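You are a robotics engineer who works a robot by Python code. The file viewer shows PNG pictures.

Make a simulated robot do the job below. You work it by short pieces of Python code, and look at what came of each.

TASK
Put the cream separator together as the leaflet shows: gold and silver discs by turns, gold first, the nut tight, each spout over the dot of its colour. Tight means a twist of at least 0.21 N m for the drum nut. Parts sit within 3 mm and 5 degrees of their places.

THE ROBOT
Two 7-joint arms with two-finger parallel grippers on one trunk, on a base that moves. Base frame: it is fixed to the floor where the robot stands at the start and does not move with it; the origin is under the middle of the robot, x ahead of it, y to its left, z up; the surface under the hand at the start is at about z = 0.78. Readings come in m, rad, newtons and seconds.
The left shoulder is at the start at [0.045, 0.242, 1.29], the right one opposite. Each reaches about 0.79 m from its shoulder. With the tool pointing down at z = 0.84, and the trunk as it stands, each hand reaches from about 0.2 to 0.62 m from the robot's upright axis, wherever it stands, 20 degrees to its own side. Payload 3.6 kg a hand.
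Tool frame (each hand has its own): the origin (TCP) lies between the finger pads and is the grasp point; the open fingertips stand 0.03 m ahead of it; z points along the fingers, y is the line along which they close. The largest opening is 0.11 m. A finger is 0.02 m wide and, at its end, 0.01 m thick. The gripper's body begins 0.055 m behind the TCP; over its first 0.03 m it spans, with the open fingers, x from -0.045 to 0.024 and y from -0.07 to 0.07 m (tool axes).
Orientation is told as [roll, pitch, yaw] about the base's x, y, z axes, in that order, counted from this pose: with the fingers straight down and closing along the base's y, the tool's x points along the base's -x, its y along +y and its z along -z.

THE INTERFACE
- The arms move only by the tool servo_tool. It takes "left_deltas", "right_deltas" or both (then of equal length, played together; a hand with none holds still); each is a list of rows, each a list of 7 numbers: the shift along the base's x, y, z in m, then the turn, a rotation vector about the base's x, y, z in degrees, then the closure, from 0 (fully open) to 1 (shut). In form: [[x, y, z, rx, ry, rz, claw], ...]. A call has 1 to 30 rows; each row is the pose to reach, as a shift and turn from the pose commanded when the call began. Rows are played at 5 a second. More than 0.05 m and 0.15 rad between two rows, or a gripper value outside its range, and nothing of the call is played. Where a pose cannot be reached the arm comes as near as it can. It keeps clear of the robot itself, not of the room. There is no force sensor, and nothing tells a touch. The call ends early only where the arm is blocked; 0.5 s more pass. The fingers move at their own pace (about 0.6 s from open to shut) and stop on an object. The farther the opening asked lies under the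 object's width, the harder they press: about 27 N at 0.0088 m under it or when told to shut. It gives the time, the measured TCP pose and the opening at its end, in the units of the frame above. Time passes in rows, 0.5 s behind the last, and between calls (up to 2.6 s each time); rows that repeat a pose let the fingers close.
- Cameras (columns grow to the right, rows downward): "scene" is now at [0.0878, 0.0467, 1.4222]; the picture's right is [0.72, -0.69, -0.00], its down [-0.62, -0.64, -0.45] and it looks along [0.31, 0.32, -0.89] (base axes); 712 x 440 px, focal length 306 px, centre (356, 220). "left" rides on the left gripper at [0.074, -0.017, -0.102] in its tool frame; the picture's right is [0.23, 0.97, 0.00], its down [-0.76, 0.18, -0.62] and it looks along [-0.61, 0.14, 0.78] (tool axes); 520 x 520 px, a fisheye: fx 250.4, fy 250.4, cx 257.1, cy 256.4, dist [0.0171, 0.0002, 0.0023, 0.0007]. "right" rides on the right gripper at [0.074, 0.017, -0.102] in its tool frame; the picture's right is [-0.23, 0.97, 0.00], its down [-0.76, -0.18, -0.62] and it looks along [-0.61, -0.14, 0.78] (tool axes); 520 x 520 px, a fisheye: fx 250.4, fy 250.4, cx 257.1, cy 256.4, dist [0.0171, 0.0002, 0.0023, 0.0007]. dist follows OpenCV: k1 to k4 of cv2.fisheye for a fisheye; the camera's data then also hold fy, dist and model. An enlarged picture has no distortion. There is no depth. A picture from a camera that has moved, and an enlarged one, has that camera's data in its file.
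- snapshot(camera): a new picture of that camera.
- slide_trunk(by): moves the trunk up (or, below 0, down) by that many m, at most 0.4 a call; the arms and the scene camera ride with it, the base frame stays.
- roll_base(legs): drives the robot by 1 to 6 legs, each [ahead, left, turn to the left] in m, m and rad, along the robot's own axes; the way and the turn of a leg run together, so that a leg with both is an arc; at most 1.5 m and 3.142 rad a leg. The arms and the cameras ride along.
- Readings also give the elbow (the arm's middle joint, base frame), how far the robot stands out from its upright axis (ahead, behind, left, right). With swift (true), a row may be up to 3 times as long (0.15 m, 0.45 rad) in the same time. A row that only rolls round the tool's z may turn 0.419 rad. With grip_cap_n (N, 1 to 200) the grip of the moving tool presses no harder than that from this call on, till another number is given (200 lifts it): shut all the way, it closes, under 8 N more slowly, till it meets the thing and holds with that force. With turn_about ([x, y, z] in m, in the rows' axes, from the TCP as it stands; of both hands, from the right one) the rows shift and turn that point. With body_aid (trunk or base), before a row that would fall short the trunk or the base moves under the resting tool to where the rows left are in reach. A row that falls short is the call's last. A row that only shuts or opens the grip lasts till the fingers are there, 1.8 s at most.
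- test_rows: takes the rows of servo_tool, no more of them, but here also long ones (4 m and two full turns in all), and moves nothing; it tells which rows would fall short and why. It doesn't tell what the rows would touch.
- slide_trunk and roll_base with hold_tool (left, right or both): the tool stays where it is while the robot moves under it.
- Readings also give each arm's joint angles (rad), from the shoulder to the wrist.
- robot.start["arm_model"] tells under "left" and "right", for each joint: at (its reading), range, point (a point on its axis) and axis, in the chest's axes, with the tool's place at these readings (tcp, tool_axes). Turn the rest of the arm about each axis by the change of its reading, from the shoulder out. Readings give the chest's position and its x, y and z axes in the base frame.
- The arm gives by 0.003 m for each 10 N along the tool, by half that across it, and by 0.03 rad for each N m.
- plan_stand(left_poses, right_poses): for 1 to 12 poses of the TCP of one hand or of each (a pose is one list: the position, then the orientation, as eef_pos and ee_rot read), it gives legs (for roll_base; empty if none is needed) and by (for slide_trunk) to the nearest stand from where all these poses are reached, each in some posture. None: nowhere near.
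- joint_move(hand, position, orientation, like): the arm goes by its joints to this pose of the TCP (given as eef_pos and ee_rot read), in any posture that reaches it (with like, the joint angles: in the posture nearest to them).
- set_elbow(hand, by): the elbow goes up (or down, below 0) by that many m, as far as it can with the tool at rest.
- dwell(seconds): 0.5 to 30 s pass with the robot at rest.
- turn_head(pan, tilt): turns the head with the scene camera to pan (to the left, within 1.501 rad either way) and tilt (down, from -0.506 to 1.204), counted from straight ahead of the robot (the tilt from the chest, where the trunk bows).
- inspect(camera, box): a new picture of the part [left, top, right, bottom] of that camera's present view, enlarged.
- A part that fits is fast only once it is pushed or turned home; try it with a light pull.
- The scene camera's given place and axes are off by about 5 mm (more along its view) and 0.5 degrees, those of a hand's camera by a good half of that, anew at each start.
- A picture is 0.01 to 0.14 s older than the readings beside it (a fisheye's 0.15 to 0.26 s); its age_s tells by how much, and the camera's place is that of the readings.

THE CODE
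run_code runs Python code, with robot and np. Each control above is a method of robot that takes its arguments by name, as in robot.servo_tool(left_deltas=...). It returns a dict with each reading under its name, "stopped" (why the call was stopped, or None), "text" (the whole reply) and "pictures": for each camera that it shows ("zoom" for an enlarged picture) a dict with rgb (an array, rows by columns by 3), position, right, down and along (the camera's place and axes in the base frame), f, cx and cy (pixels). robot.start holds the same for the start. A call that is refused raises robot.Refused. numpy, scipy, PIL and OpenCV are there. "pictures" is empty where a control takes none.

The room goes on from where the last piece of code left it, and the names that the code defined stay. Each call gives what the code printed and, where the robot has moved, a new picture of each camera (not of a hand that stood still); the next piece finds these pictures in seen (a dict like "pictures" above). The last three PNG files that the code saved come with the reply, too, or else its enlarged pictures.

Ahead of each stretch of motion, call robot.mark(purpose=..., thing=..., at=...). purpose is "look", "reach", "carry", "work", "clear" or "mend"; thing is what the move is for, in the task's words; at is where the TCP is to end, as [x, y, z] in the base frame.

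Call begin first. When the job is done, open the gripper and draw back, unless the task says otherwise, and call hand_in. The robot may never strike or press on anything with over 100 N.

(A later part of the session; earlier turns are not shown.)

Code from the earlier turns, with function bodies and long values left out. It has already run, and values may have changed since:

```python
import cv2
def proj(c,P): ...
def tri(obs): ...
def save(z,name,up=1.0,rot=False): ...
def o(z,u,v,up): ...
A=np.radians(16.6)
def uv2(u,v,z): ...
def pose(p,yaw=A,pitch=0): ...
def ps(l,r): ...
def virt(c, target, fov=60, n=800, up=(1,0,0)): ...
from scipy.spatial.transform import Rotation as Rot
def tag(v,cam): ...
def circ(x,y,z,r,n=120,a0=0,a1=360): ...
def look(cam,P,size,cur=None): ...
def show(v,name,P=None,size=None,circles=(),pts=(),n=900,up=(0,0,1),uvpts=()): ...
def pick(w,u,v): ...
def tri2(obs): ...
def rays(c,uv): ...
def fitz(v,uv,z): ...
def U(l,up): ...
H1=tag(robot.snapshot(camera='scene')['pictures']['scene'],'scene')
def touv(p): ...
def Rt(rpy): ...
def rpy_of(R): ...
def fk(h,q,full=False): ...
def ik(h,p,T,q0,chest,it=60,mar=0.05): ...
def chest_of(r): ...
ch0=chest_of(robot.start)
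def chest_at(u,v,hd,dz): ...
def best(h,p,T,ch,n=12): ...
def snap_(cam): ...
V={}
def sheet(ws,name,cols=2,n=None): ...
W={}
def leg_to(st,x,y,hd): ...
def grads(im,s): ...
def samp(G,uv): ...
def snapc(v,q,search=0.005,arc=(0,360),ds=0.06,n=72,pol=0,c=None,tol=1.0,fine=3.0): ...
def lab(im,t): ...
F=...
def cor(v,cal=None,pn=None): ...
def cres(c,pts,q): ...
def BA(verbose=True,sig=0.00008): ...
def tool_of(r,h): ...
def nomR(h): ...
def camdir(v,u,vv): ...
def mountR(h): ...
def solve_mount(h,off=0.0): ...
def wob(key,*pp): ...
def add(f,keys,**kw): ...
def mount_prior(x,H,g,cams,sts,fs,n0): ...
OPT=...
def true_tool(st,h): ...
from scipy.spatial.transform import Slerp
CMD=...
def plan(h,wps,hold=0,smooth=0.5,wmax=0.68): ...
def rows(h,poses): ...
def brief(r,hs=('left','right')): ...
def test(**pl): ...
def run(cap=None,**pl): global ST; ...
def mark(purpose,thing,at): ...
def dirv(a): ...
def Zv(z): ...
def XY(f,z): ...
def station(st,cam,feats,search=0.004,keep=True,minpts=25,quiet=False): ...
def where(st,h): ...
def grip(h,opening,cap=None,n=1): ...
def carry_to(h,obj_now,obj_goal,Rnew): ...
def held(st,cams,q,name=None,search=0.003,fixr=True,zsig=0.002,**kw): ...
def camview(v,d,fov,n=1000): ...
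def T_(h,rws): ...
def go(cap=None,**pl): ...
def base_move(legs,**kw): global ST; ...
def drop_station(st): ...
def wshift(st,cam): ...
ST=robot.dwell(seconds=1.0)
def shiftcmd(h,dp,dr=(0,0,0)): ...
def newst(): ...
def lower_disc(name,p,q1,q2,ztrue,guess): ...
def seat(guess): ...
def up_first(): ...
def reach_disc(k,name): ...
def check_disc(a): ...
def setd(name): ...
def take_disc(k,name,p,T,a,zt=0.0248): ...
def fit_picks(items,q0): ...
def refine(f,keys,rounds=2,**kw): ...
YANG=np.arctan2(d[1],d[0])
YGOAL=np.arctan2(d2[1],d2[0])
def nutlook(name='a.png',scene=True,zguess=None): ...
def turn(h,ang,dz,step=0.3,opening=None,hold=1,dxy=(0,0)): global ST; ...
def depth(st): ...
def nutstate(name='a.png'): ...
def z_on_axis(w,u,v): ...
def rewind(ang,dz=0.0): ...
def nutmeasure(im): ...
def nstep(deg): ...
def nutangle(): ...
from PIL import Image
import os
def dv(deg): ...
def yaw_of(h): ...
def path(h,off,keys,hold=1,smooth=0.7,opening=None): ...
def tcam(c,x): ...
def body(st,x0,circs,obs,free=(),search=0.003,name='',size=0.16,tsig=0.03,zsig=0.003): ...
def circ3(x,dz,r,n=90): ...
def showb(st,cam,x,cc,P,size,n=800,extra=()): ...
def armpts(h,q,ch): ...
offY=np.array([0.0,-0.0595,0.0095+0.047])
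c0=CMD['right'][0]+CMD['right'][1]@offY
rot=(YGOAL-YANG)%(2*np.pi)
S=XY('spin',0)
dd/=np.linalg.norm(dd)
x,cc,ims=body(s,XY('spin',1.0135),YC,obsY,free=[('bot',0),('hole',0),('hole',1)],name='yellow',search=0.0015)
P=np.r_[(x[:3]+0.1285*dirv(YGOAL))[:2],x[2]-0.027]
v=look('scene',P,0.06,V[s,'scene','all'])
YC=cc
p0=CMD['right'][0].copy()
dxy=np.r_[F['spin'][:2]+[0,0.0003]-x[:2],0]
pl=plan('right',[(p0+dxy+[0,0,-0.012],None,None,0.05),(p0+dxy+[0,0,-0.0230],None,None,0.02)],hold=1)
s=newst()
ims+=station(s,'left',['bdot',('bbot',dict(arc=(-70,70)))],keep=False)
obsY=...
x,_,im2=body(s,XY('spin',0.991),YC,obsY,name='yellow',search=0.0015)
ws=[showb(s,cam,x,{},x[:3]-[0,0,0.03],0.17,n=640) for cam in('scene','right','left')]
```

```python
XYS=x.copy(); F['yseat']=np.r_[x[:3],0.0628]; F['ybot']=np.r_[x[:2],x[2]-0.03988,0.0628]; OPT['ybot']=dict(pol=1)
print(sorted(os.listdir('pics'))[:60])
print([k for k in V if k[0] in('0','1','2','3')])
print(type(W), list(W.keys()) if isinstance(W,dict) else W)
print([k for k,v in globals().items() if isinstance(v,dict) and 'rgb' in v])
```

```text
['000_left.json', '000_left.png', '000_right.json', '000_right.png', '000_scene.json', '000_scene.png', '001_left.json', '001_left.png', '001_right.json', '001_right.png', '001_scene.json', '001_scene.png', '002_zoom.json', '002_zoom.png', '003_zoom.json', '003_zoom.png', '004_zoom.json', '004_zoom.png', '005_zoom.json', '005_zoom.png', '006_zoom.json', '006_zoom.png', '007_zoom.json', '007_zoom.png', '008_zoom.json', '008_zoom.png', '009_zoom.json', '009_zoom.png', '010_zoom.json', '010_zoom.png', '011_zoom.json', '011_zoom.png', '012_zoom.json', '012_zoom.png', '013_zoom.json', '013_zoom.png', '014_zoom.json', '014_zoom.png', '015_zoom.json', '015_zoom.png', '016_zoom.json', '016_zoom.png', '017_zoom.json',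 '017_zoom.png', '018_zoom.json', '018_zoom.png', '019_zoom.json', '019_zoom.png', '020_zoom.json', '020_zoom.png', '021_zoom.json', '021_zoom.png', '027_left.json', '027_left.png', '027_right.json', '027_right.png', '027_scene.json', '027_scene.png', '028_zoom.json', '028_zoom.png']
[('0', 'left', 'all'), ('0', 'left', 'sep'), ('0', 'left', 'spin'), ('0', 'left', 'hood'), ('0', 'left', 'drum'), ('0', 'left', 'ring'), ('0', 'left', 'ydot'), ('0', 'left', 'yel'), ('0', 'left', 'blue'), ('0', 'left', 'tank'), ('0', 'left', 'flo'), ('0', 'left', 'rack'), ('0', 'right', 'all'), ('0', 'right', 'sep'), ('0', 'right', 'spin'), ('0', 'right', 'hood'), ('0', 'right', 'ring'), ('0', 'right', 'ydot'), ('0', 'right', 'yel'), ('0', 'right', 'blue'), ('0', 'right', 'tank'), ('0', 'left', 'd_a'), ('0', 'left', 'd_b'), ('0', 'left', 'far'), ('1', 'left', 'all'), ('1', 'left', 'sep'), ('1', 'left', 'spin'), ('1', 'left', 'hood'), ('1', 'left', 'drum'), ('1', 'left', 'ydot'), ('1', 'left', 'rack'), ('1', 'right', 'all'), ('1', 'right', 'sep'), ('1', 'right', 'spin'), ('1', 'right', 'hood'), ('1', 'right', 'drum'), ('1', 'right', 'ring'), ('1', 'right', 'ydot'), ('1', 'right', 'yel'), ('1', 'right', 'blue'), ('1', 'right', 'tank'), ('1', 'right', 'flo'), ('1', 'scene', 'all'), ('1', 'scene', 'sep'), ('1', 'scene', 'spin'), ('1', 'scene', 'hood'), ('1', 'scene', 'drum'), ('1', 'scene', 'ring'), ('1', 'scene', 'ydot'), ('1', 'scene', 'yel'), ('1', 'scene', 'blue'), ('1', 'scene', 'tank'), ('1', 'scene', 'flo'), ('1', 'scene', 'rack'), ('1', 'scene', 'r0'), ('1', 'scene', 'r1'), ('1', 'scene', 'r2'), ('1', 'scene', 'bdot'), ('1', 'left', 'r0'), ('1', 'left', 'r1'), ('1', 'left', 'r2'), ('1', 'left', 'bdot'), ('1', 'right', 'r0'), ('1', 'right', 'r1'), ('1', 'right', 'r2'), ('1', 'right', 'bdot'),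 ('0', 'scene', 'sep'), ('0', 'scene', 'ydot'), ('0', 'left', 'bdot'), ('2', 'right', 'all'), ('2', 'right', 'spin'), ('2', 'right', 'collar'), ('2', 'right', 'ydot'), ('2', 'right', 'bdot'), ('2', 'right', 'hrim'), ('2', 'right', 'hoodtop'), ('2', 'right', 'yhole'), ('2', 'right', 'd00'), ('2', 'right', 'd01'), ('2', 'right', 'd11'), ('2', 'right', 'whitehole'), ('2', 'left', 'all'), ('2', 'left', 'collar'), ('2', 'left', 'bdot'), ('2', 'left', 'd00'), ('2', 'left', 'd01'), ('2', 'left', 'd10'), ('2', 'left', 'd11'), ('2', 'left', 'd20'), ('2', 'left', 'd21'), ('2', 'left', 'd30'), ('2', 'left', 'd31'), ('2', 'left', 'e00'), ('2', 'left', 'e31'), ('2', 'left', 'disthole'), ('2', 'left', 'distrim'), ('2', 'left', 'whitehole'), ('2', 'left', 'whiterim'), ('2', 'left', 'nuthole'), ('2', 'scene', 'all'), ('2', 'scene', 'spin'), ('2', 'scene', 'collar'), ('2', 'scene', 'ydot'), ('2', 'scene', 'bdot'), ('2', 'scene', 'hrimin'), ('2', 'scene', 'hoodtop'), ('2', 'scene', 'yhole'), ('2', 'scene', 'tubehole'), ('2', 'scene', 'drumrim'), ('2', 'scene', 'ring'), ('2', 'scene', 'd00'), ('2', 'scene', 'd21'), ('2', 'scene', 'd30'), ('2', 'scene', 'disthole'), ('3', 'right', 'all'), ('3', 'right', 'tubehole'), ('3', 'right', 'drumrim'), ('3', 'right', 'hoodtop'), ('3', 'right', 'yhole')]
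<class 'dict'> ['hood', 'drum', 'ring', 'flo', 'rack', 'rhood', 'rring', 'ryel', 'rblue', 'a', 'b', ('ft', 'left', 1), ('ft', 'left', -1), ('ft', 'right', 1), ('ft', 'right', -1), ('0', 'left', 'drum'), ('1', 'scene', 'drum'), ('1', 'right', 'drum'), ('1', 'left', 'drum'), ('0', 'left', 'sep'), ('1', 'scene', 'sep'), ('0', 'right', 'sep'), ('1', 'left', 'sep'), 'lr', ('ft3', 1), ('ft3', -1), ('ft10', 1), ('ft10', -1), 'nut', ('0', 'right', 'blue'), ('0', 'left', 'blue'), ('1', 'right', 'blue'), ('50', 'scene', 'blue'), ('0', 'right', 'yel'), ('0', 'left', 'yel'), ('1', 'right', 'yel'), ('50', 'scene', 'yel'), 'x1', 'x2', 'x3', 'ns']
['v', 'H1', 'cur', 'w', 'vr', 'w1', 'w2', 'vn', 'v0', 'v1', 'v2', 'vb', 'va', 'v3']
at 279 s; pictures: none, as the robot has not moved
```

```python
import json,glob
fs=sorted(glob.glob('pics/*_scene.json'))
last=None
for f in fs:
    j=json.load(open(f))
    d=j if 'position' in j else list(j.values())[0]
    key=(tuple(np.round(d['position'],1)),tuple(np.round(d['along'],1)))
    if key!=last: print(f,np.round(touv(np.array(d['position'])),3),np.round(d['along'],2))
    last=key
print(json.load(open(fs[0])))
for n in('v0','v1','v2','vb','va','v3','H1','vr','vn'):
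    g=globals()[n]; print(n,g.get('cam'),np.round(g['position'],3),np.round(g['along'],2),g['f'])
```

```text
pics/000_scene.json [0.097 0.02  1.422] [ 0.31  0.32 -0.89]
pics/033_scene.json [ 0.088 -0.091  1.462] [ 0.6  -0.56 -0.57]
pics/081_scene.json [0.181 0.273 1.433] [ 0.56  0.17 -0.81]
pics/1013_scene.json [0.174 0.273 1.288] [ 0.56  0.17 -0.81]
{'position': [0.0878, 0.0467, 1.4222], 'right': [0.7212, -0.6928, -0.0001], 'down': [-0.6194, -0.6447, -0.4479], 'along': [0.3102, 0.3231, -0.8941], 'f': 305.6, 'cx': 356.0, 'cy': 220.0, 'age_s': 0.024}
v0 left [0.264 0.337 1.115] [ 0.2   0.59 -0.78] 1124.1
v1 left [0.314 0.48  1.114] [-0.21 -0.59 -0.78] 1122.8
v2 left [0.274 0.332 1.112] [ 0.12  0.61 -0.78] 1129.1
vb left [0.274 0.332 1.112] [ 0.12  0.61 -0.78] 1939.8
va left [0.274 0.333 1.11 ] [ 0.12  0.61 -0.78] 1939.8
v3 left [0.274 0.335 1.112] [ 0.12  0.61 -0.78] 1129.1
H1 scene [ 0.11  -0.062  1.462] [ 0.6  -0.56 -0.57] 305.6
vr right [0.207 0.358 1.142] [ 0.66  0.41 -0.63] 768.6
vn left [0.214 0.822 0.93 ] [ 0.39  0.49 -0.78] 1107.0
at 279 s; pictures: none, as the robot has not moved
```

```python
im=Image.fromarray(H1['rgb']); im.resize((im.width*2,im.height*2),Image.LANCZOS).save('a.png')
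def orthouv(c,u0,u1,v0,v1,z,res=0.002,grid=0.1):
    us=np.arange(u1,u0,-res); vs=np.arange(v1,v0,-res); U,Vv=np.meshgrid(us,vs,indexing='ij')
    P=np.stack([U*np.cos(A)-Vv*np.sin(A),U*np.sin(A)+Vv*np.cos(A),np.full_like(U,z)],-1)
    uv=proj(c,P).astype(np.float32); front=((P-c['position'])@c['along'])>0.02
    im=cv2.remap(c['rgb'],uv[...,0],uv[...,1],cv2.INTER_CUBIC)*front[...,None].astype(np.uint8)
    for u in np.arange(np.ceil(u0/grid)*grid,u1,grid):
        r=int(round((u1-u)/res)); cv2.putText(im,'%.3g'%round(u,4),(2,r+4),0,0.4,(0,255,255),1)
        for v_ in np.arange(np.ceil(v0/grid)*grid,v1,grid): cv2.circle(im,(int(round((v1-v_)/res)),r),1,(0,255,255),-1)
    for v_ in np.arange(np.ceil(v0/grid)*grid,v1,grid): cv2.putText(im,'%.3g'%round(v_,4),(int(round((v1-v_)/res))-12,12),0,0.35,(0,255,255),1)
    return im
print(np.round(uv2(1,0,0),3),np.round(uv2(0,1,0),3))
a=orthouv(H1,-0.5,0.9,-1.7,0.3,0.0); b=orthouv(H1,-0.1,0.9,-1.3,0.1,0.7805,res=0.0014)
Image.fromarray(a).save('b.png'); Image.fromarray(b).save('c.png')
```

```text
[0.958 0.286 0.   ] [-0.286  0.958  0.   ]
at 279 s; pictures: a.png, b.png, c.png
```

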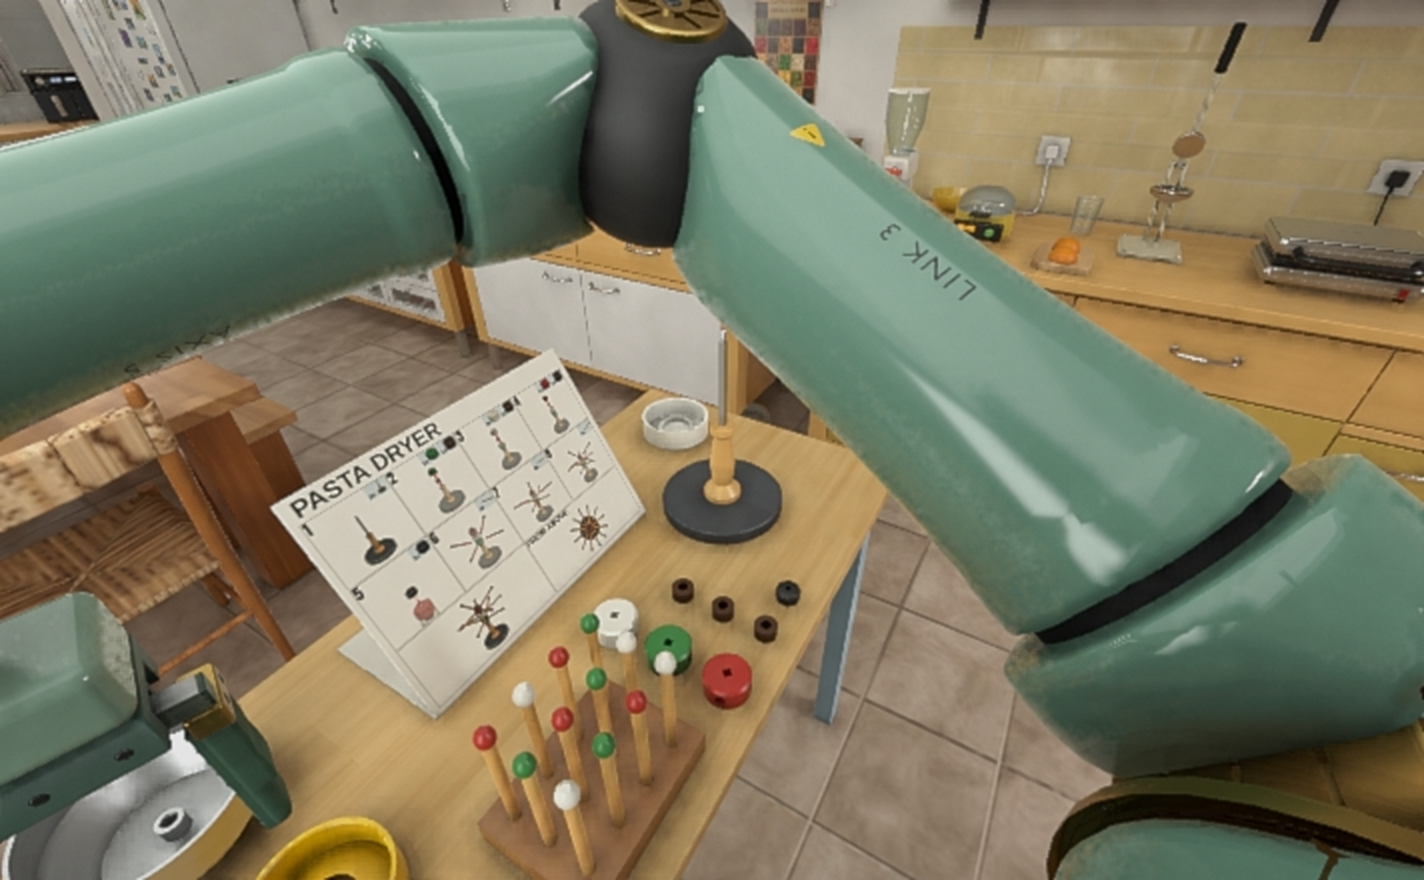

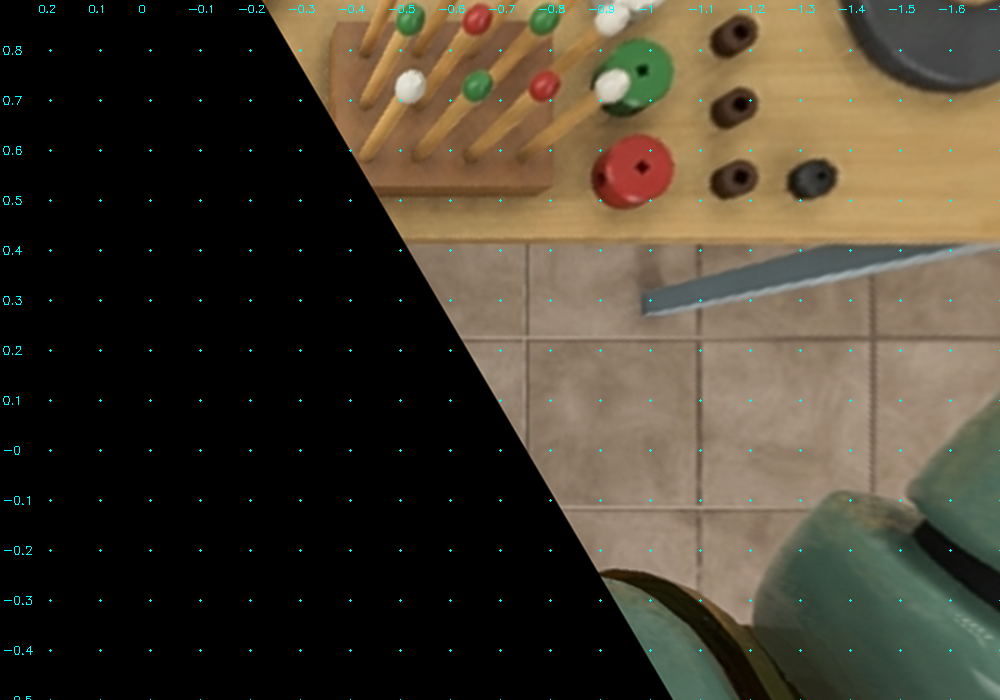

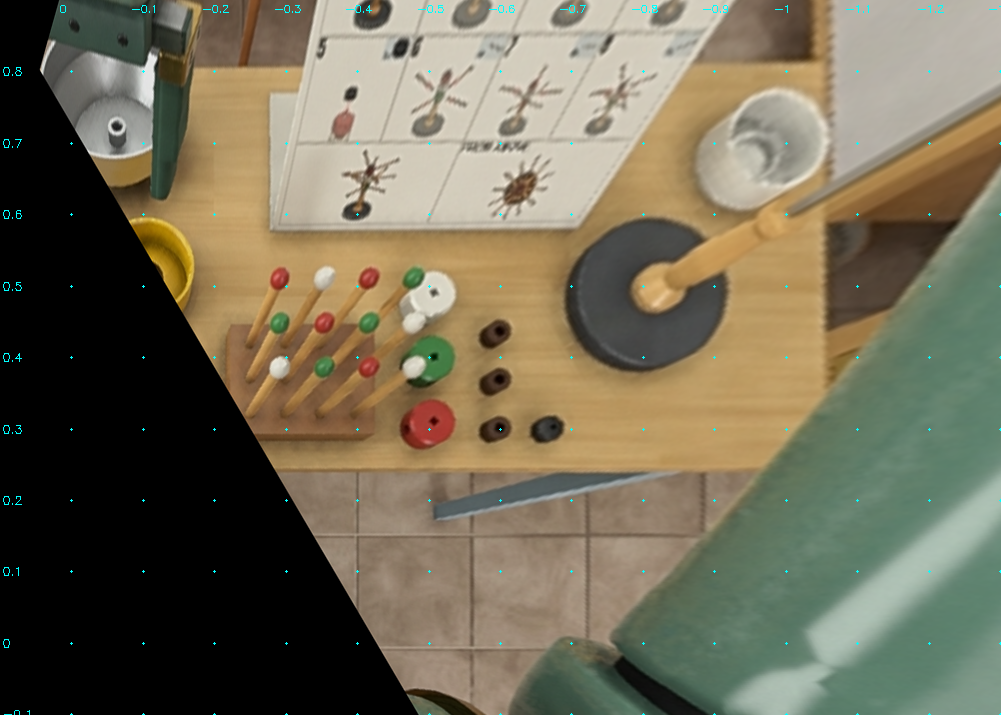

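```python
print({k:v for k,v in robot.start.items() if k in('stands out','robot x, y, heading')})
ws=[]
for key in [('82','left','all'),('82','right','all'),('85','right','all'),('87','right','all')]:
    c=cor(V[key]); print(key,np.round(touv(c['position']),3))
    w=virt(c,uv2(0.05,0.27,0.15),70,700,(np.cos(A),np.sin(A),0)); im=w['rgb'].copy()
    for r_ in (0.305,):
        for z_,col in((0.1,(255,0,255)),(0.3,(0,255,255))):
            for u in proj(w,circ(*uv2(0.002,0.272,z_),r_,n=60)):
                if np.all(np.abs(u)<1e4): cv2.circle(im,(int(u[0]),int(u[1])),2,col,-1)
    ws.append(im)
sheet(ws,'a.png')
```

```text
{'robot x, y, heading': [-0.002, -0.0032, 0.001], 'stands out': [0.413, 0.284, 0.608, 0.306]}
('82', 'left', 'all') [0.446 0.658 1.148]
('82', 'right', 'all') [0.386 0.053 1.049]
('85', 'right', 'all') [0.335 0.218 1.114]
('87', 'right', 'all') [ 0.438 -0.191  0.939]
at 279 s; pictures: a.png
```

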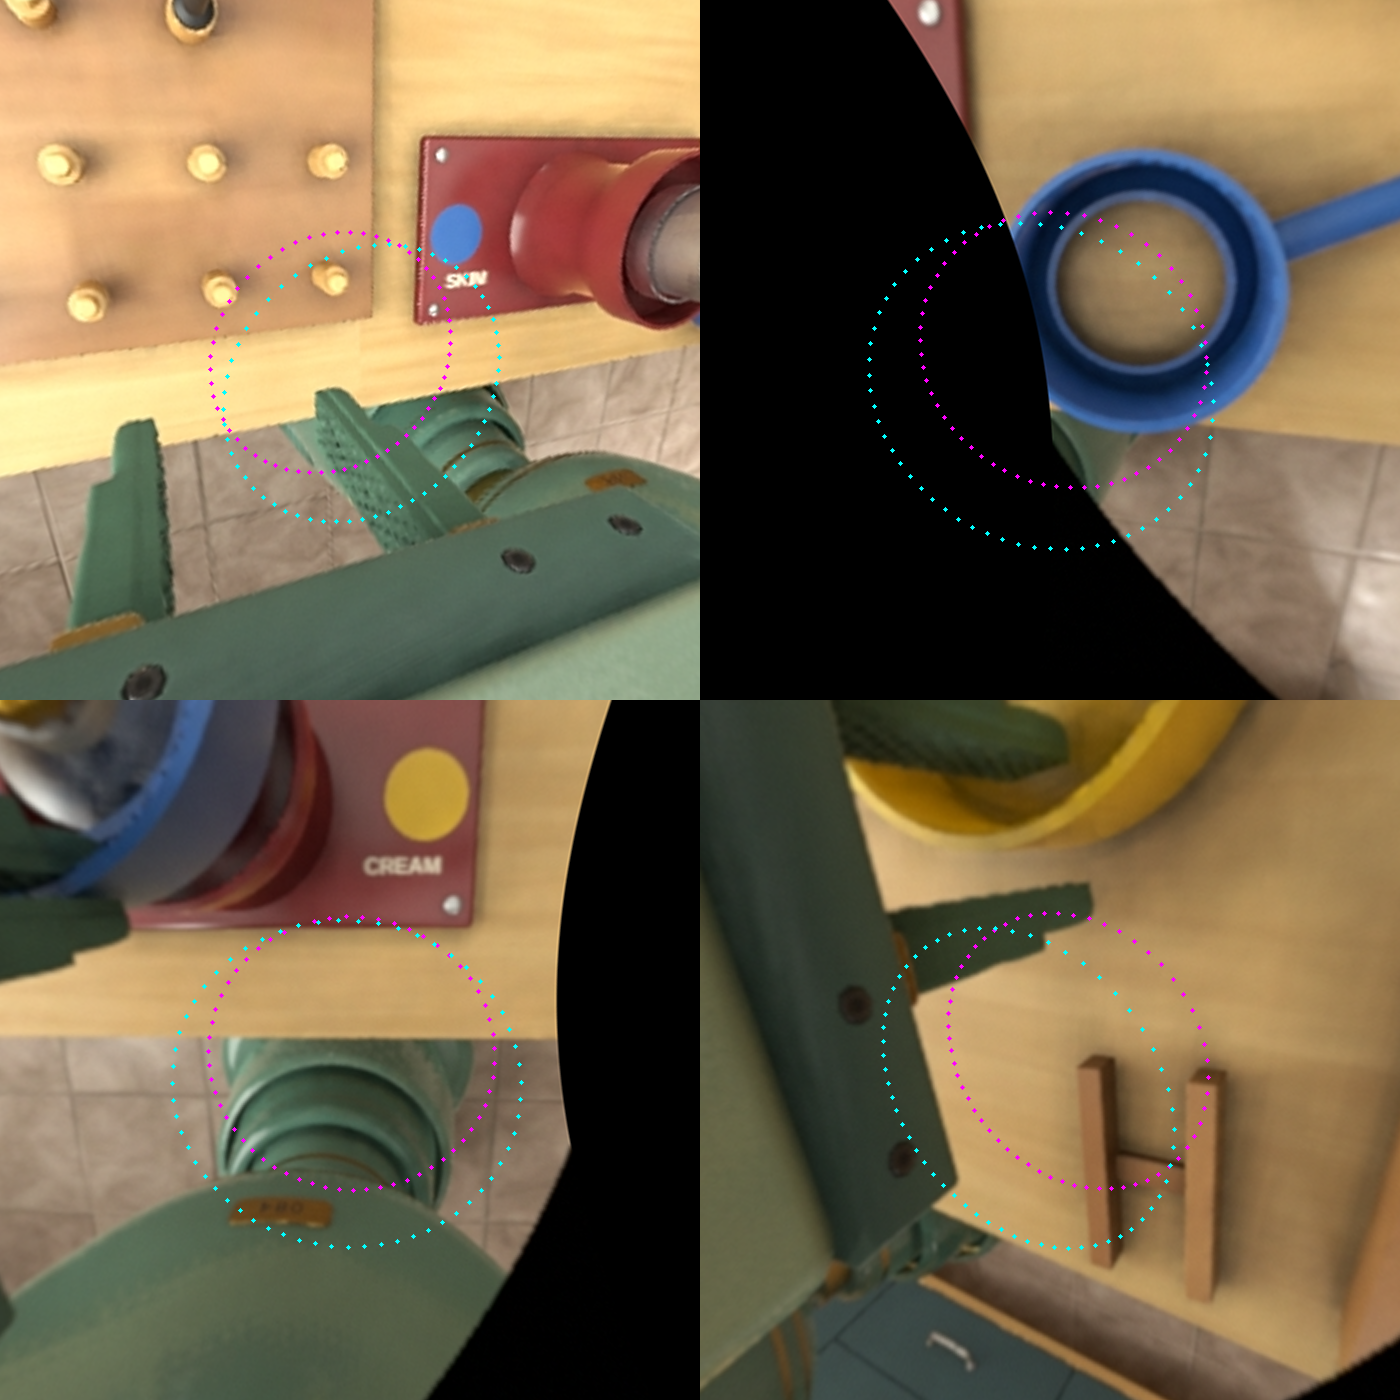

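```python
ws=[]
P=uv2(0.1,0.272,0.75)
vl=look('left',P,0.6,V[s,'left','all']); vl['st']=(s,'left')
for vv in [vl,V['86','right','all'],V['83','right','all'],V['82','right','all']]:
    c=cor(vv); w=virt(c,P,70,700,(0,0,1)); im=w['rgb'].copy()
    for cu,r_,z_,col in((0.0,0.15,0.78,(255,0,255)),(0.0,0.15,0.68,(0,255,255))):
        for u in proj(w,circ(*uv2(cu,0.272,z_),r_,n=60)):
            if np.all(np.abs(u)<1e4): cv2.circle(im,(int(u[0]),int(u[1])),2,col,-1)
    for vv_ in np.arange(-0.2,0.8,0.02):
        u=proj(w,uv2(0.25,vv_,0.7805))
        if np.all(np.abs(u)<1e4): cv2.circle(im,(int(u[0]),int(u[1])),1,(255,0,0),-1)
    ws.append(im)
sheet(ws,'a.png')
```

```text
at 279 s; pictures: a.png
```

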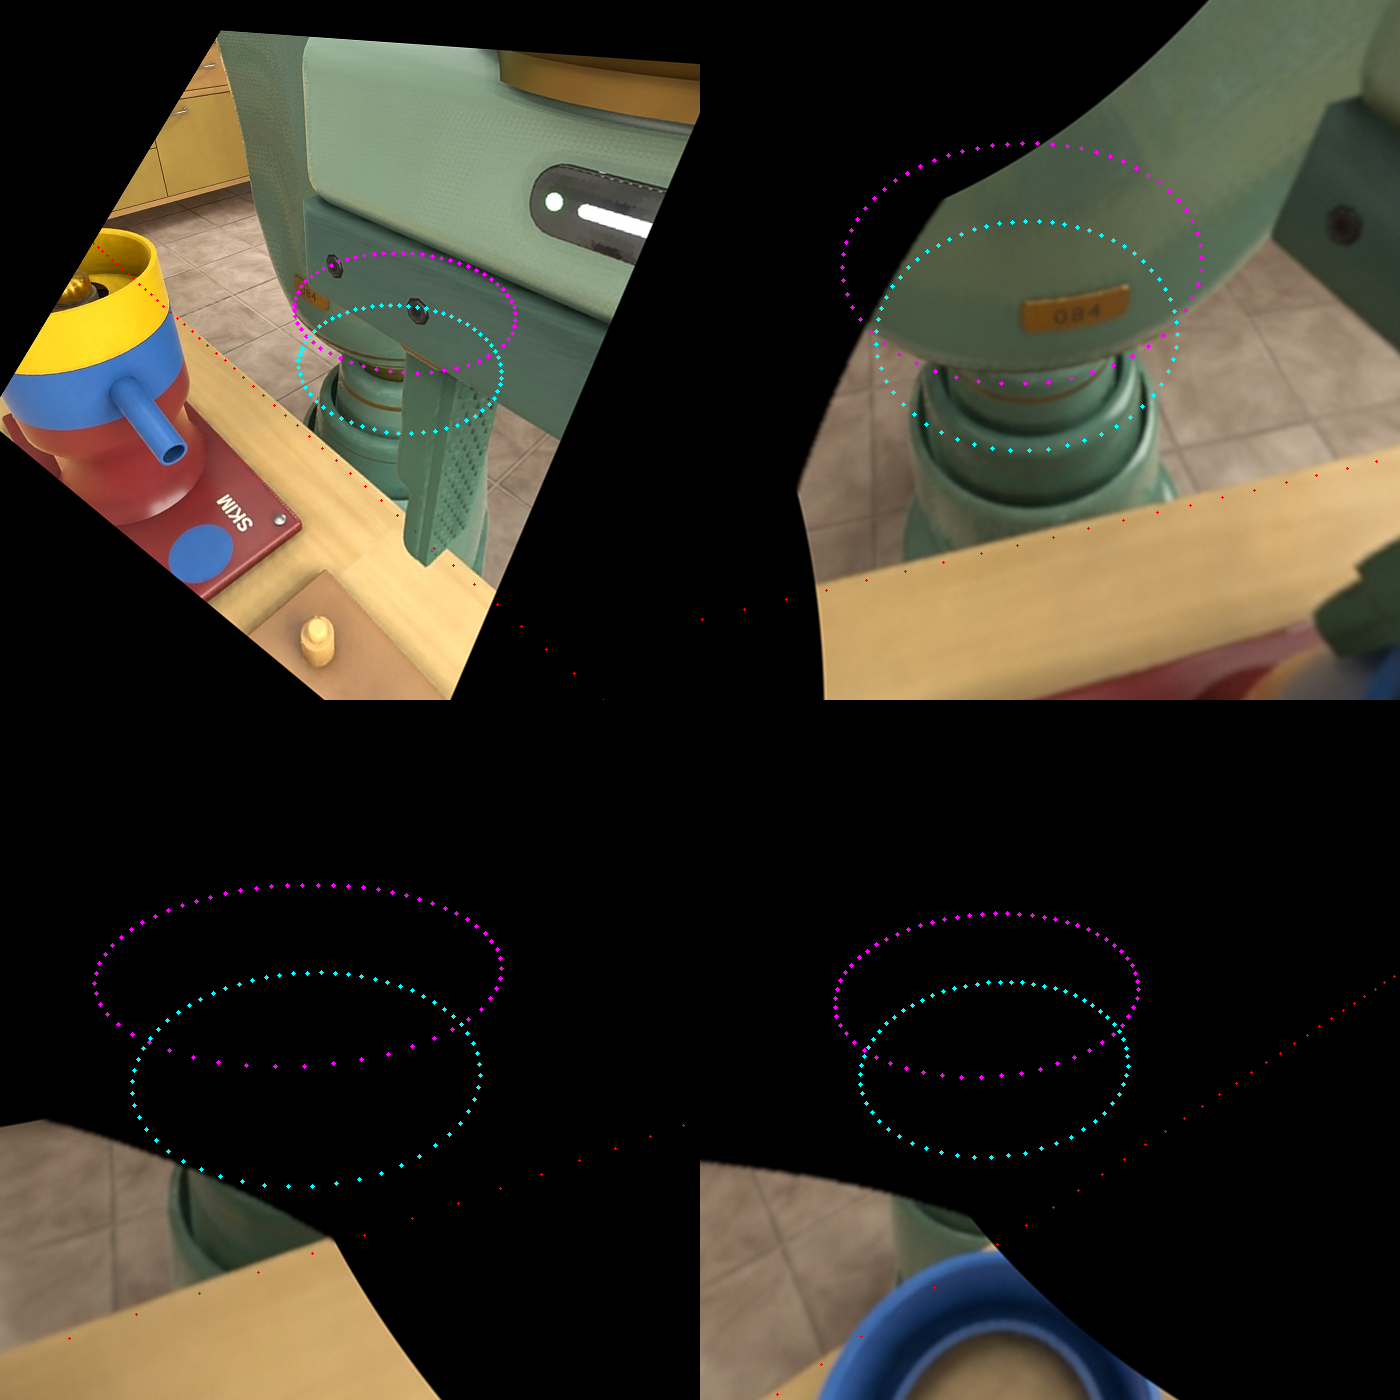

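```python
Pt=np.array([0.70,0.137,0.83])
V[s,'scene','tank']=look('scene',Pt,0.26,V[s,'scene','all']); V[s,'scene','tank']['st']=(s,'scene')
ws=[]
TK=[('0','left','tank'),('0','right','tank'),('1','right','tank'),('1','scene','tank'),(s,'scene','tank')]
for k in TK:
    W[k]=show(V[k],None,Pt,0.24,n=600); ws.append(W[k]); print(k,np.round(touv(cor(V[k])['position']),3))
sheet(ws,'a.png',cols=3)
```

```text
('0', 'left', 'tank') [0.378 0.275 1.348]
('0', 'right', 'tank') [ 0.278 -0.015  1.296]
('1', 'right', 'tank') [0.334 0.337 1.296]
('1', 'scene', 'tank') [0.187 0.268 1.425]
('90', 'scene', 'tank') [0.179 0.268 1.282]
at 279 s; pictures: a.png
```

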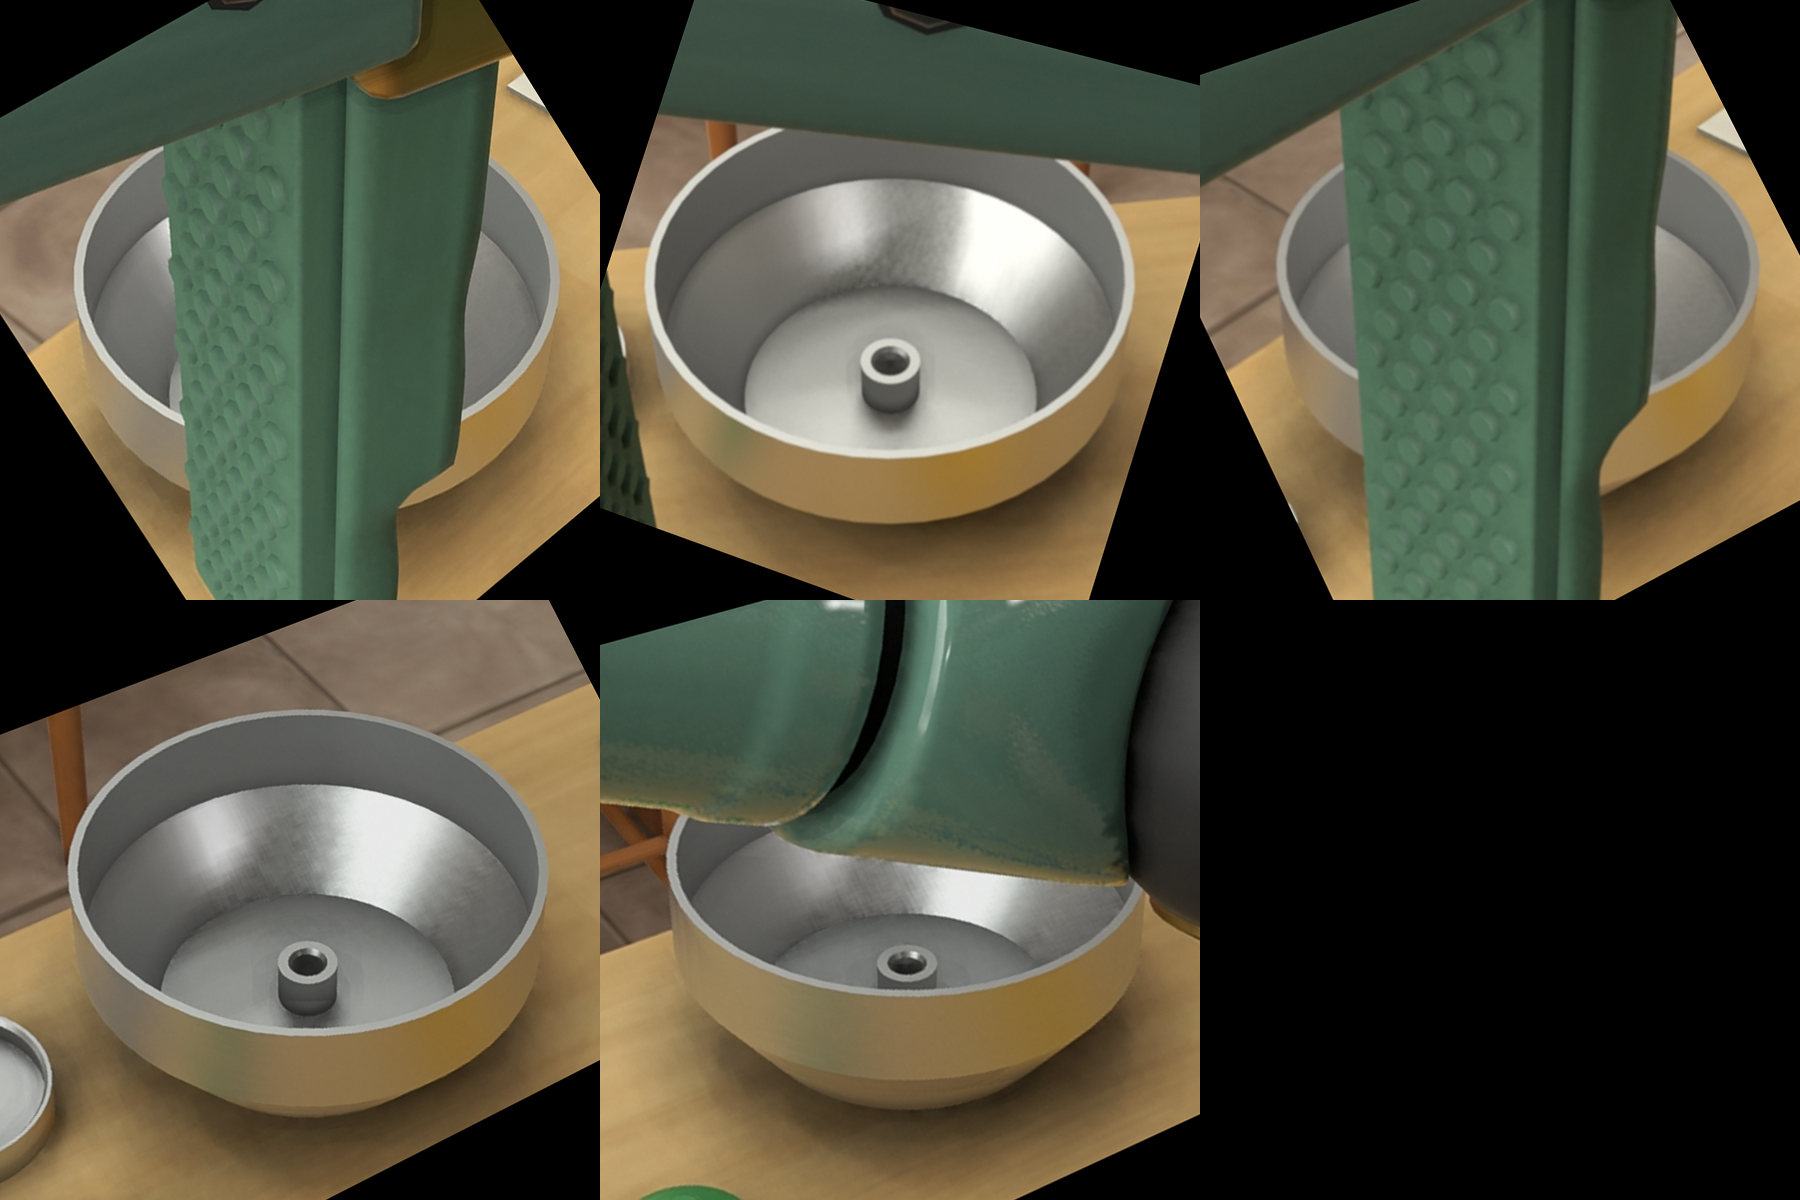

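```python
w0,w1,w2,w3,w4=[W[k] for k in TK]
F['trim']=fit_picks([(w1,[(46,280),(534,280),(290,459),(100,382),(480,385),(150,139)]),(w3,[(68,275),(547,275),(308,110),(308,435),(130,170),(490,175),(135,385),(485,380)]),(w4,[(67,260),(305,397),(150,362),(470,355)]),(w0,[(75,280),(559,280),(120,390),(510,385)]),(w2,[(77,270),(558,270)])],[0.70,0.137,0.86,0.095])
F['tboss']=fit_picks([(w1,[(261,360),(320,360),(290,339),(290,383)]),(w3,[(278,364),(337,364),(308,341),(308,387)]),(w4,[(277,364),(337,364),(307,345),(307,383)])],[0.70,0.137,0.81,0.012])
F['tfloor']=fit_picks([(w1,[(145,395),(436,395),(290,285),(190,318),(392,318)]),(w3,[(162,390),(454,390),(308,294)]),(w4,[(305,313),(200,337),(410,337)])],[0.70,0.137,0.79,0.06])
F['tknee']=fit_picks([(w1,[(290,178),(120,240),(460,240)]),(w3,[(308,184),(140,245),(480,245)])],[0.70,0.137,0.83,0.09])
ims=refine('trim',TK[1:2]+TK[3:],pol=1,arc=(-80,80))+refine('tboss',[TK[1],TK[3],TK[4]],pol=1,arc=(-80,80))
sheet(ims,'a.png',cols=6)
print(touv(F['trim'][:3]),touv(F['tboss'][:3]))
```

```text
[685.1 138.4 864.9  91.1] rms 1.05
[801.  128.  812.8 120.7] rms 6.14
[683.7 138.1 792.2  59.6] rms 0.5
[682.1 138.  835.1  82.9] rms 0.52
trim [684.62 138.32 865.8   91.75] [0.1, 0.13, 0.14]
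Traceback (most recent call last):
  File "code123", line 6, in <module>
    ims=refine('trim',TK[1:2]+TK[3:],pol=1,arc=(-80,80))+refine('tboss',[TK[1],TK[3],TK[4]],pol=1,arc=(-80,80))
                                                         ~~~~~~^^^^^^^^^^^^^^^^^^^^^^^^^^^^^^^^^^^^^^^^^^^^^^^^
  File "code75", line 16, in refine
    s=least_squares(lambda q:np.concatenate([cres(c,p,q) for c,p in got])*1e4,F[f],x_scale=1e-3,loss='soft_l1'); F[f]=s.x
  File "code75", line 16, in <lambda>
    s=least_squares(lambda q:np.concatenate([cres(c,p,q) for c,p in got])*1e4,F[f],x_scale=1e-3,loss='soft_l1'); F[f]=s.x
                             ~~~~~~~~~~~~~~^^^^^^^^^^^^^^^^^^^^^^^^^^^^^^
ValueError: need at least one array to concatenate
at 279 s; pictures: none, as the robot has not moved
```

```python
F['tboss']=fit_picks([(w1,[(261,360),(320,360),(290,339),(290,383)]),(w3,[(278,364),(337,364),(308,341),(308,387)]),(w4,[(277,364),(337,364),(307,345),(307,383)])],[0.6845,0.138,0.81,0.012])
ims=refine('tboss',[TK[1],TK[3],TK[4]],pol=1,arc=(-100,100))
print(touv(F['trim'][:3]),touv(F['tboss'][:3]))
Pf=np.array([0.577,0.25,0.795])
ws=[]
for cam in('scene','right'):
    V[s,cam,'flo']=look(cam,Pf,0.09,V[s,cam,'all']); V[s,cam,'flo']['st']=(s,cam)
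FK=[('0','left','flo'),('1','scene','flo'),('1','right','flo'),(s,'scene','flo'),(s,'right','flo')]
for k in FK:
    W[k]=show(V[k],None,Pf,0.08,n=600); ws.append(W[k]); print(k,np.round(touv(cor(V[k])['position']),3))
sheet(ws,'a.png',cols=3); sheet(ims,'b.png',cols=3)
```

```text
[684.9 138.1 809.   12.1] rms 0.39
tboss [684.59 138.31 809.84  11.93] [0.11, 0.11, 0.11]
[ 0.6956 -0.063   0.8658] [ 0.6956 -0.063   0.8098]
('0', 'left', 'flo') [0.378 0.275 1.348]
('1', 'scene', 'flo') [0.187 0.268 1.425]
('1', 'right', 'flo') [0.334 0.337 1.296]
('90', 'scene', 'flo') [0.179 0.268 1.282]
('90', 'right', 'flo') [0.469 0.385 1.101]
at 279 s; pictures: a.png, b.png
```

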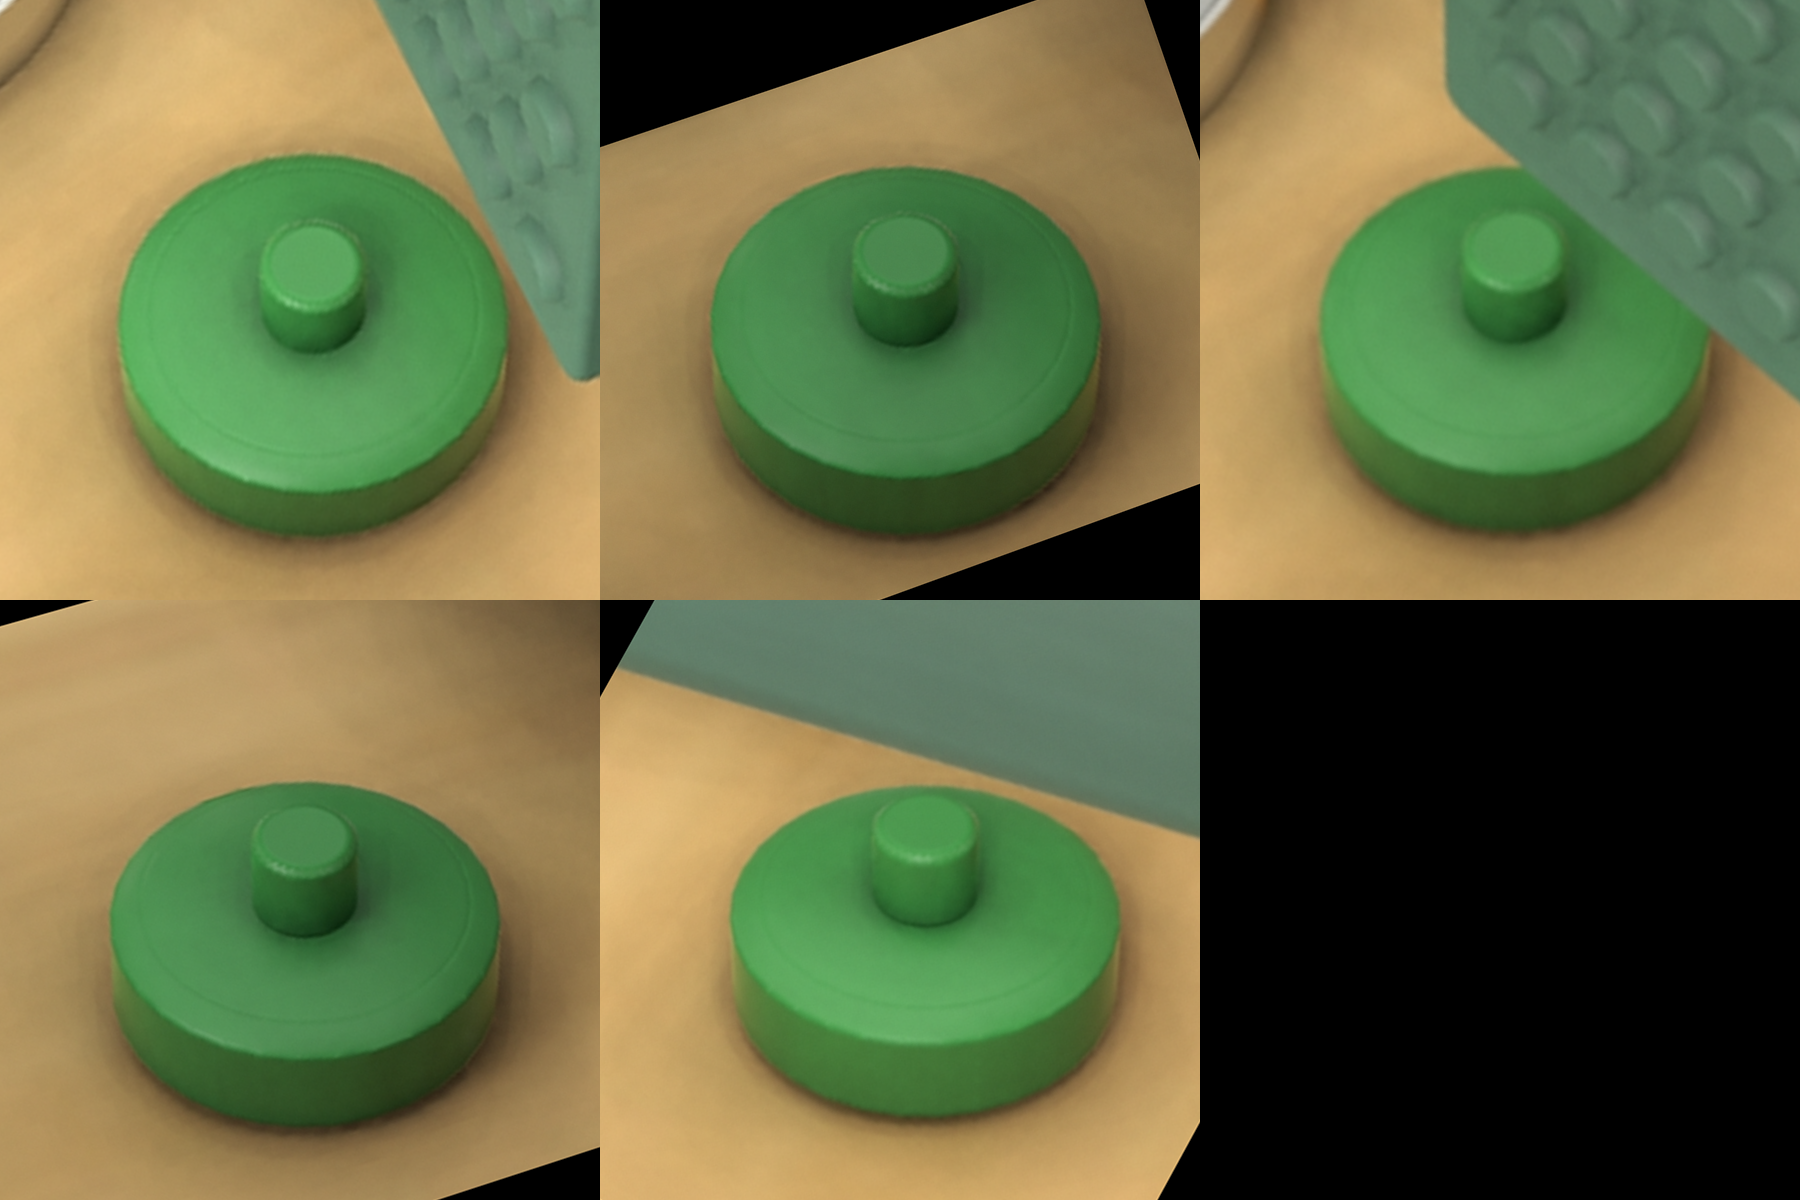

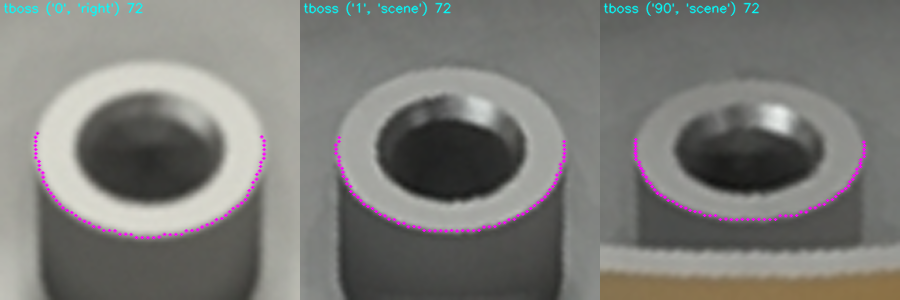

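```python
f0,f1,f2,f3,f4=[W[k] for k in FK]
F['fedge']=fit_picks([(f0,[(119,320),(508,320),(313,492),(180,448),(446,448)]),(f1,[(111,320),(501,320),(306,477),(170,433),(440,435)]),(f3,[(111,320),(500,320),(305,458),(170,420),(440,420)]),(f4,[(131,315),(520,315),(326,445),(190,408),(460,410)])],[0.577,0.25,0.793,0.026])
F['fknob']=fit_picks([(f0,[(262,264),(364,264),(313,309),(313,220)]),(f1,[(255,253),(357,253),(306,295),(306,212)]),(f3,[(253,240),(355,240),(304,277),(304,205)]),(f4,[(273,227),(378,227),(326,261),(326,195)])],[0.577,0.25,0.81,0.007])
F['fkb']=fit_picks([(f0,[(313,352),(275,335),(352,335)]),(f1,[(306,347),(268,331),(345,331)]),(f3,[(304,337),(266,323),(343,323)]),(f4,[(326,326),(287,314),(365,314)])],[0.577,0.25,0.80,0.007])
ims=refine('fedge',[FK[0],FK[1],FK[3],FK[4]],pol=1,arc=(-70,70))
print(touv(F['fedge'][:3]))
print('ch0',ch0[0],ch0[1].round(3))
def chest_uv(u,v,hd,k):
    # k=0: start height, k=1: as now (0.14 lower)
    a=np.array(ST['robot x, y, heading']); Rz=Rot.from_euler('z',a[2]).as_matrix()
    p1=Rz.T@(np.array(ST['chest position'])-np.r_[a[:2],0]); R1=Rz.T@np.array(ST['chest axes']).T
    p=ch0[0]*(1-k)+p1*k; R=Slerp([0,1],Rot.from_matrix([ch0[1],R1]))(k).as_matrix()
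    Rz=Rot.from_euler('z',hd).as_matrix(); return uv2(u,v,0)+Rz@p,Rz@R
CHK={k:chest_uv(0,0,0,k) for k in(0,0.3,0.5,1)}
for k in CHK: print(k,CHK[k][0].round(3))
def chk(ch,h,q,poses):
    for name,p,yaw in poses:
        q,e=ik(h,p,Rt([0,0,yaw]),q,ch,it=200); P=armpts(h,q,ch)
        print(f'{name:14s}',np.round(touv(p),3),'err',round(e,4),'sw',np.linalg.norm(P[1]-P[5]).round(3),np.round(q,2),'elbow',np.round(touv(P[3]),2))
    return q
S=XY('spin',0)
for ub,vb,k in((0.075,0.24,0.3),):
    ch=chest_uv(ub,vb,A,k)
    q=np.array([1.6,0.6,-1.3,2.0,2.3,-2.1,-0.5])
    q=chk(ch,'right',q,[('cham hover',S+0.06*dirv(A-np.pi/2)+[0,0,1.07],A+np.pi),('cham seat',S+0.06*dirv(A-np.pi/2)+[0,0,1.04],A+np.pi),('mid',uv2(0.5,0.15,1.05),A+2.0),('float',XY('fedge',0.83),A+1.0),('float hover',S+[0,0,1.10],A+1.6),('float seat',S+[0,0,1.03],A+1.6),('mid',uv2(0.55,0.1,1.0),A+1.3),('tank above',XY('tboss',0.91),A+1.0),('tank',XY('tboss',0.825),A+1.0),('mid',uv2(0.55,0.1,1.0),A+1.3),('tank hover',S+[0,0,1.10],A+1.6),('tank seat',S+[0,0,1.068],A+1.6)])
    q=np.array(ST['left_joint angles'])
    q=chk(ch,'left',q,[('park',uv2(0.44,0.61,1.14),A+np.pi),('plug above',XY('plugtop',0.98),A+np.pi+1),('plug',XY('plugtop',0.915),A+np.pi+1.3),('high',uv2(0.45,0.48,1.26),A+np.pi+1.3),('plug hover',S+[0,0,1.26],A+np.pi+1.3),('plug seat',S+[0,0,1.16],A+np.pi+1.3)])
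print()
ch=chest_uv(0.05,-0.67,A,0.3)
q=np.array([1.6,0.6,-1.3,2.0,2.3,-2.1,-0.5])
q=chk(ch,'right',q,[('travel',uv2(0.44,-0.96,1.15),A+2.9),('above',uv2(0.606,-0.935,0.90),A+1.9),('grip',uv2(0.606,-0.935,0.835),A+1.9)])
```

```text
[572.8 249.7 795.8  25.8] rms 0.15
[573.  249.7 809.9   6.7] rms 0.18
[572.8 249.7 798.2   6.2] rms 0.12
fedge [573.04 249.72 795.34  25.45] [0.13, 0.12, 0.08, 0.22]
[0.6205 0.0756 0.7953]
ch0 [ 0.026  -0.0002  1.2906] [[ 0.998  0.     0.071]
 [ 0.     1.     0.   ]
 [-0.071 -0.     0.998]]
0 [ 0.026 -0.     1.291]
0.3 [ 0.038 -0.     1.248]
0.5 [ 0.047 -0.     1.22 ]
1 [0.067 0.    1.149]
cham hover     [0.393 0.249 1.07 ] err 0.0 sw 0.362 [ 1.56  0.19 -1.43  2.05  2.27 -2.15 -0.55] elbow [ 0.44 -0.03  1.22]
cham seat      [0.393 0.249 1.04 ] err 0.0 sw 0.362 [ 1.48  0.19 -1.45  2.05  2.18 -2.15 -0.56] elbow [ 0.44 -0.03  1.19]
mid            [0.5  0.15 1.05] err 0.0001 sw 0.397 [ 1.6   0.51 -1.5   1.9   2.17 -1.98  0.04] elbow [ 0.42 -0.13  1.23]
float          [0.621 0.076 0.83 ] err 0.0 sw 0.543 [ 1.2   0.38 -1.48  1.09  1.66 -1.53  0.19] elbow [ 0.4  -0.09  1.11]
float hover    [0.393 0.309 1.1  ] err 0.0 sw 0.408 [ 1.73  0.01 -1.48  1.85  2.32 -2.02  0.92] elbow [0.44 0.02 1.27]
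float seat     [0.393 0.309 1.03 ] err 0.0002 sw 0.406 [ 1.56  0.01 -1.56  1.86  2.11 -1.98  0.89] elbow [0.44 0.02 1.21]
mid            [0.55 0.1  1.  ] err 0.0 sw 0.433 [ 1.43  0.58 -1.42  1.73  2.02 -1.97  0.48] elbow [ 0.4  -0.15  1.18]
tank above     [ 0.696 -0.063  0.91 ] err 0.0001 sw 0.585 [ 1.31  0.42 -1.23  0.69  1.74 -1.72 -0.24] elbow [ 0.41 -0.1   1.15]
tank           [ 0.696 -0.063  0.825] err 0.0117 sw 0.602 [ 1.25  0.13 -0.62  0.1   1.05 -1.44 -0.66] elbow [ 0.43 -0.03  1.14]
mid            [0.55 0.1  1.  ] err 0.1427 sw 0.602 [ 1.51 -0.21 -0.72  0.08  1.43 -2.14 -0.29] elbow [0.43 0.08 1.22]
tank hover     [0.393 0.309 1.1  ] err 0.2802 sw 0.602 [ 1.76 -0.35 -1.39  0.08  2.57 -2.63  0.07] elbow [0.41 0.13 1.28]
tank seat      [0.393 0.309 1.068] err 0.2615 sw 0.602 [ 1.64 -0.35 -1.3   0.08  2.51 -2.43 -0.18] elbow [0.42 0.13 1.25]
park           [0.44 0.61 1.14] err 0.0 sw 0.343 [ 1.8   1.38 -1.41  2.13  2.55 -2.25 -1.57] elbow [0.22 0.78 1.26]
plug above     [0.529 0.621 0.98 ] err 0.0 sw 0.427 [ 1.48  1.17 -1.57  1.76  1.98 -1.7  -1.03] elbow [0.28 0.76 1.22]
plug           [0.529 0.621 0.915] err 0.0001 sw 0.443 [ 1.37  1.12 -1.62  1.68  1.83 -1.5  -0.81] elbow [0.29 0.75 1.2 ]
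high           [0.45 0.48 1.26] err 0.0219 sw 0.373 [ 2.83  0.83 -2.32  2.    2.81 -1.79 -0.39] elbow [0.24 0.7  1.45]
plug hover     [0.393 0.309 1.26 ] err 0.0244 sw 0.371 [ 2.46  0.5  -1.71  2.01  2.81 -1.77  0.19] elbow [0.34 0.6  1.45]
plug seat      [0.393 0.309 1.16 ] err 0.0 sw 0.329 [ 2.27  0.45 -1.79  2.18  2.52 -1.58  0.24] elbow [0.38 0.59 1.41]

travel         [ 0.44 -0.96  1.15] err 0.0002 sw 0.348 [ 1.65  1.11 -1.21  2.11  2.63 -2.37 -0.99] elbow [ 0.27 -1.18  1.25]
above          [ 0.606 -0.935  0.9  ] err 0.0001 sw 0.523 [ 1.16  0.6  -1.19  1.24  1.72 -1.81 -0.76] elbow [ 0.35 -1.07  1.12]
grip           [ 0.606 -0.935  0.835] err 0.0001 sw 0.546 [ 1.07  0.53 -1.19  1.07  1.58 -1.65 -0.91] elbow [ 0.35 -1.05  1.09]
at 279 s; pictures: none, as the robot has not moved
```

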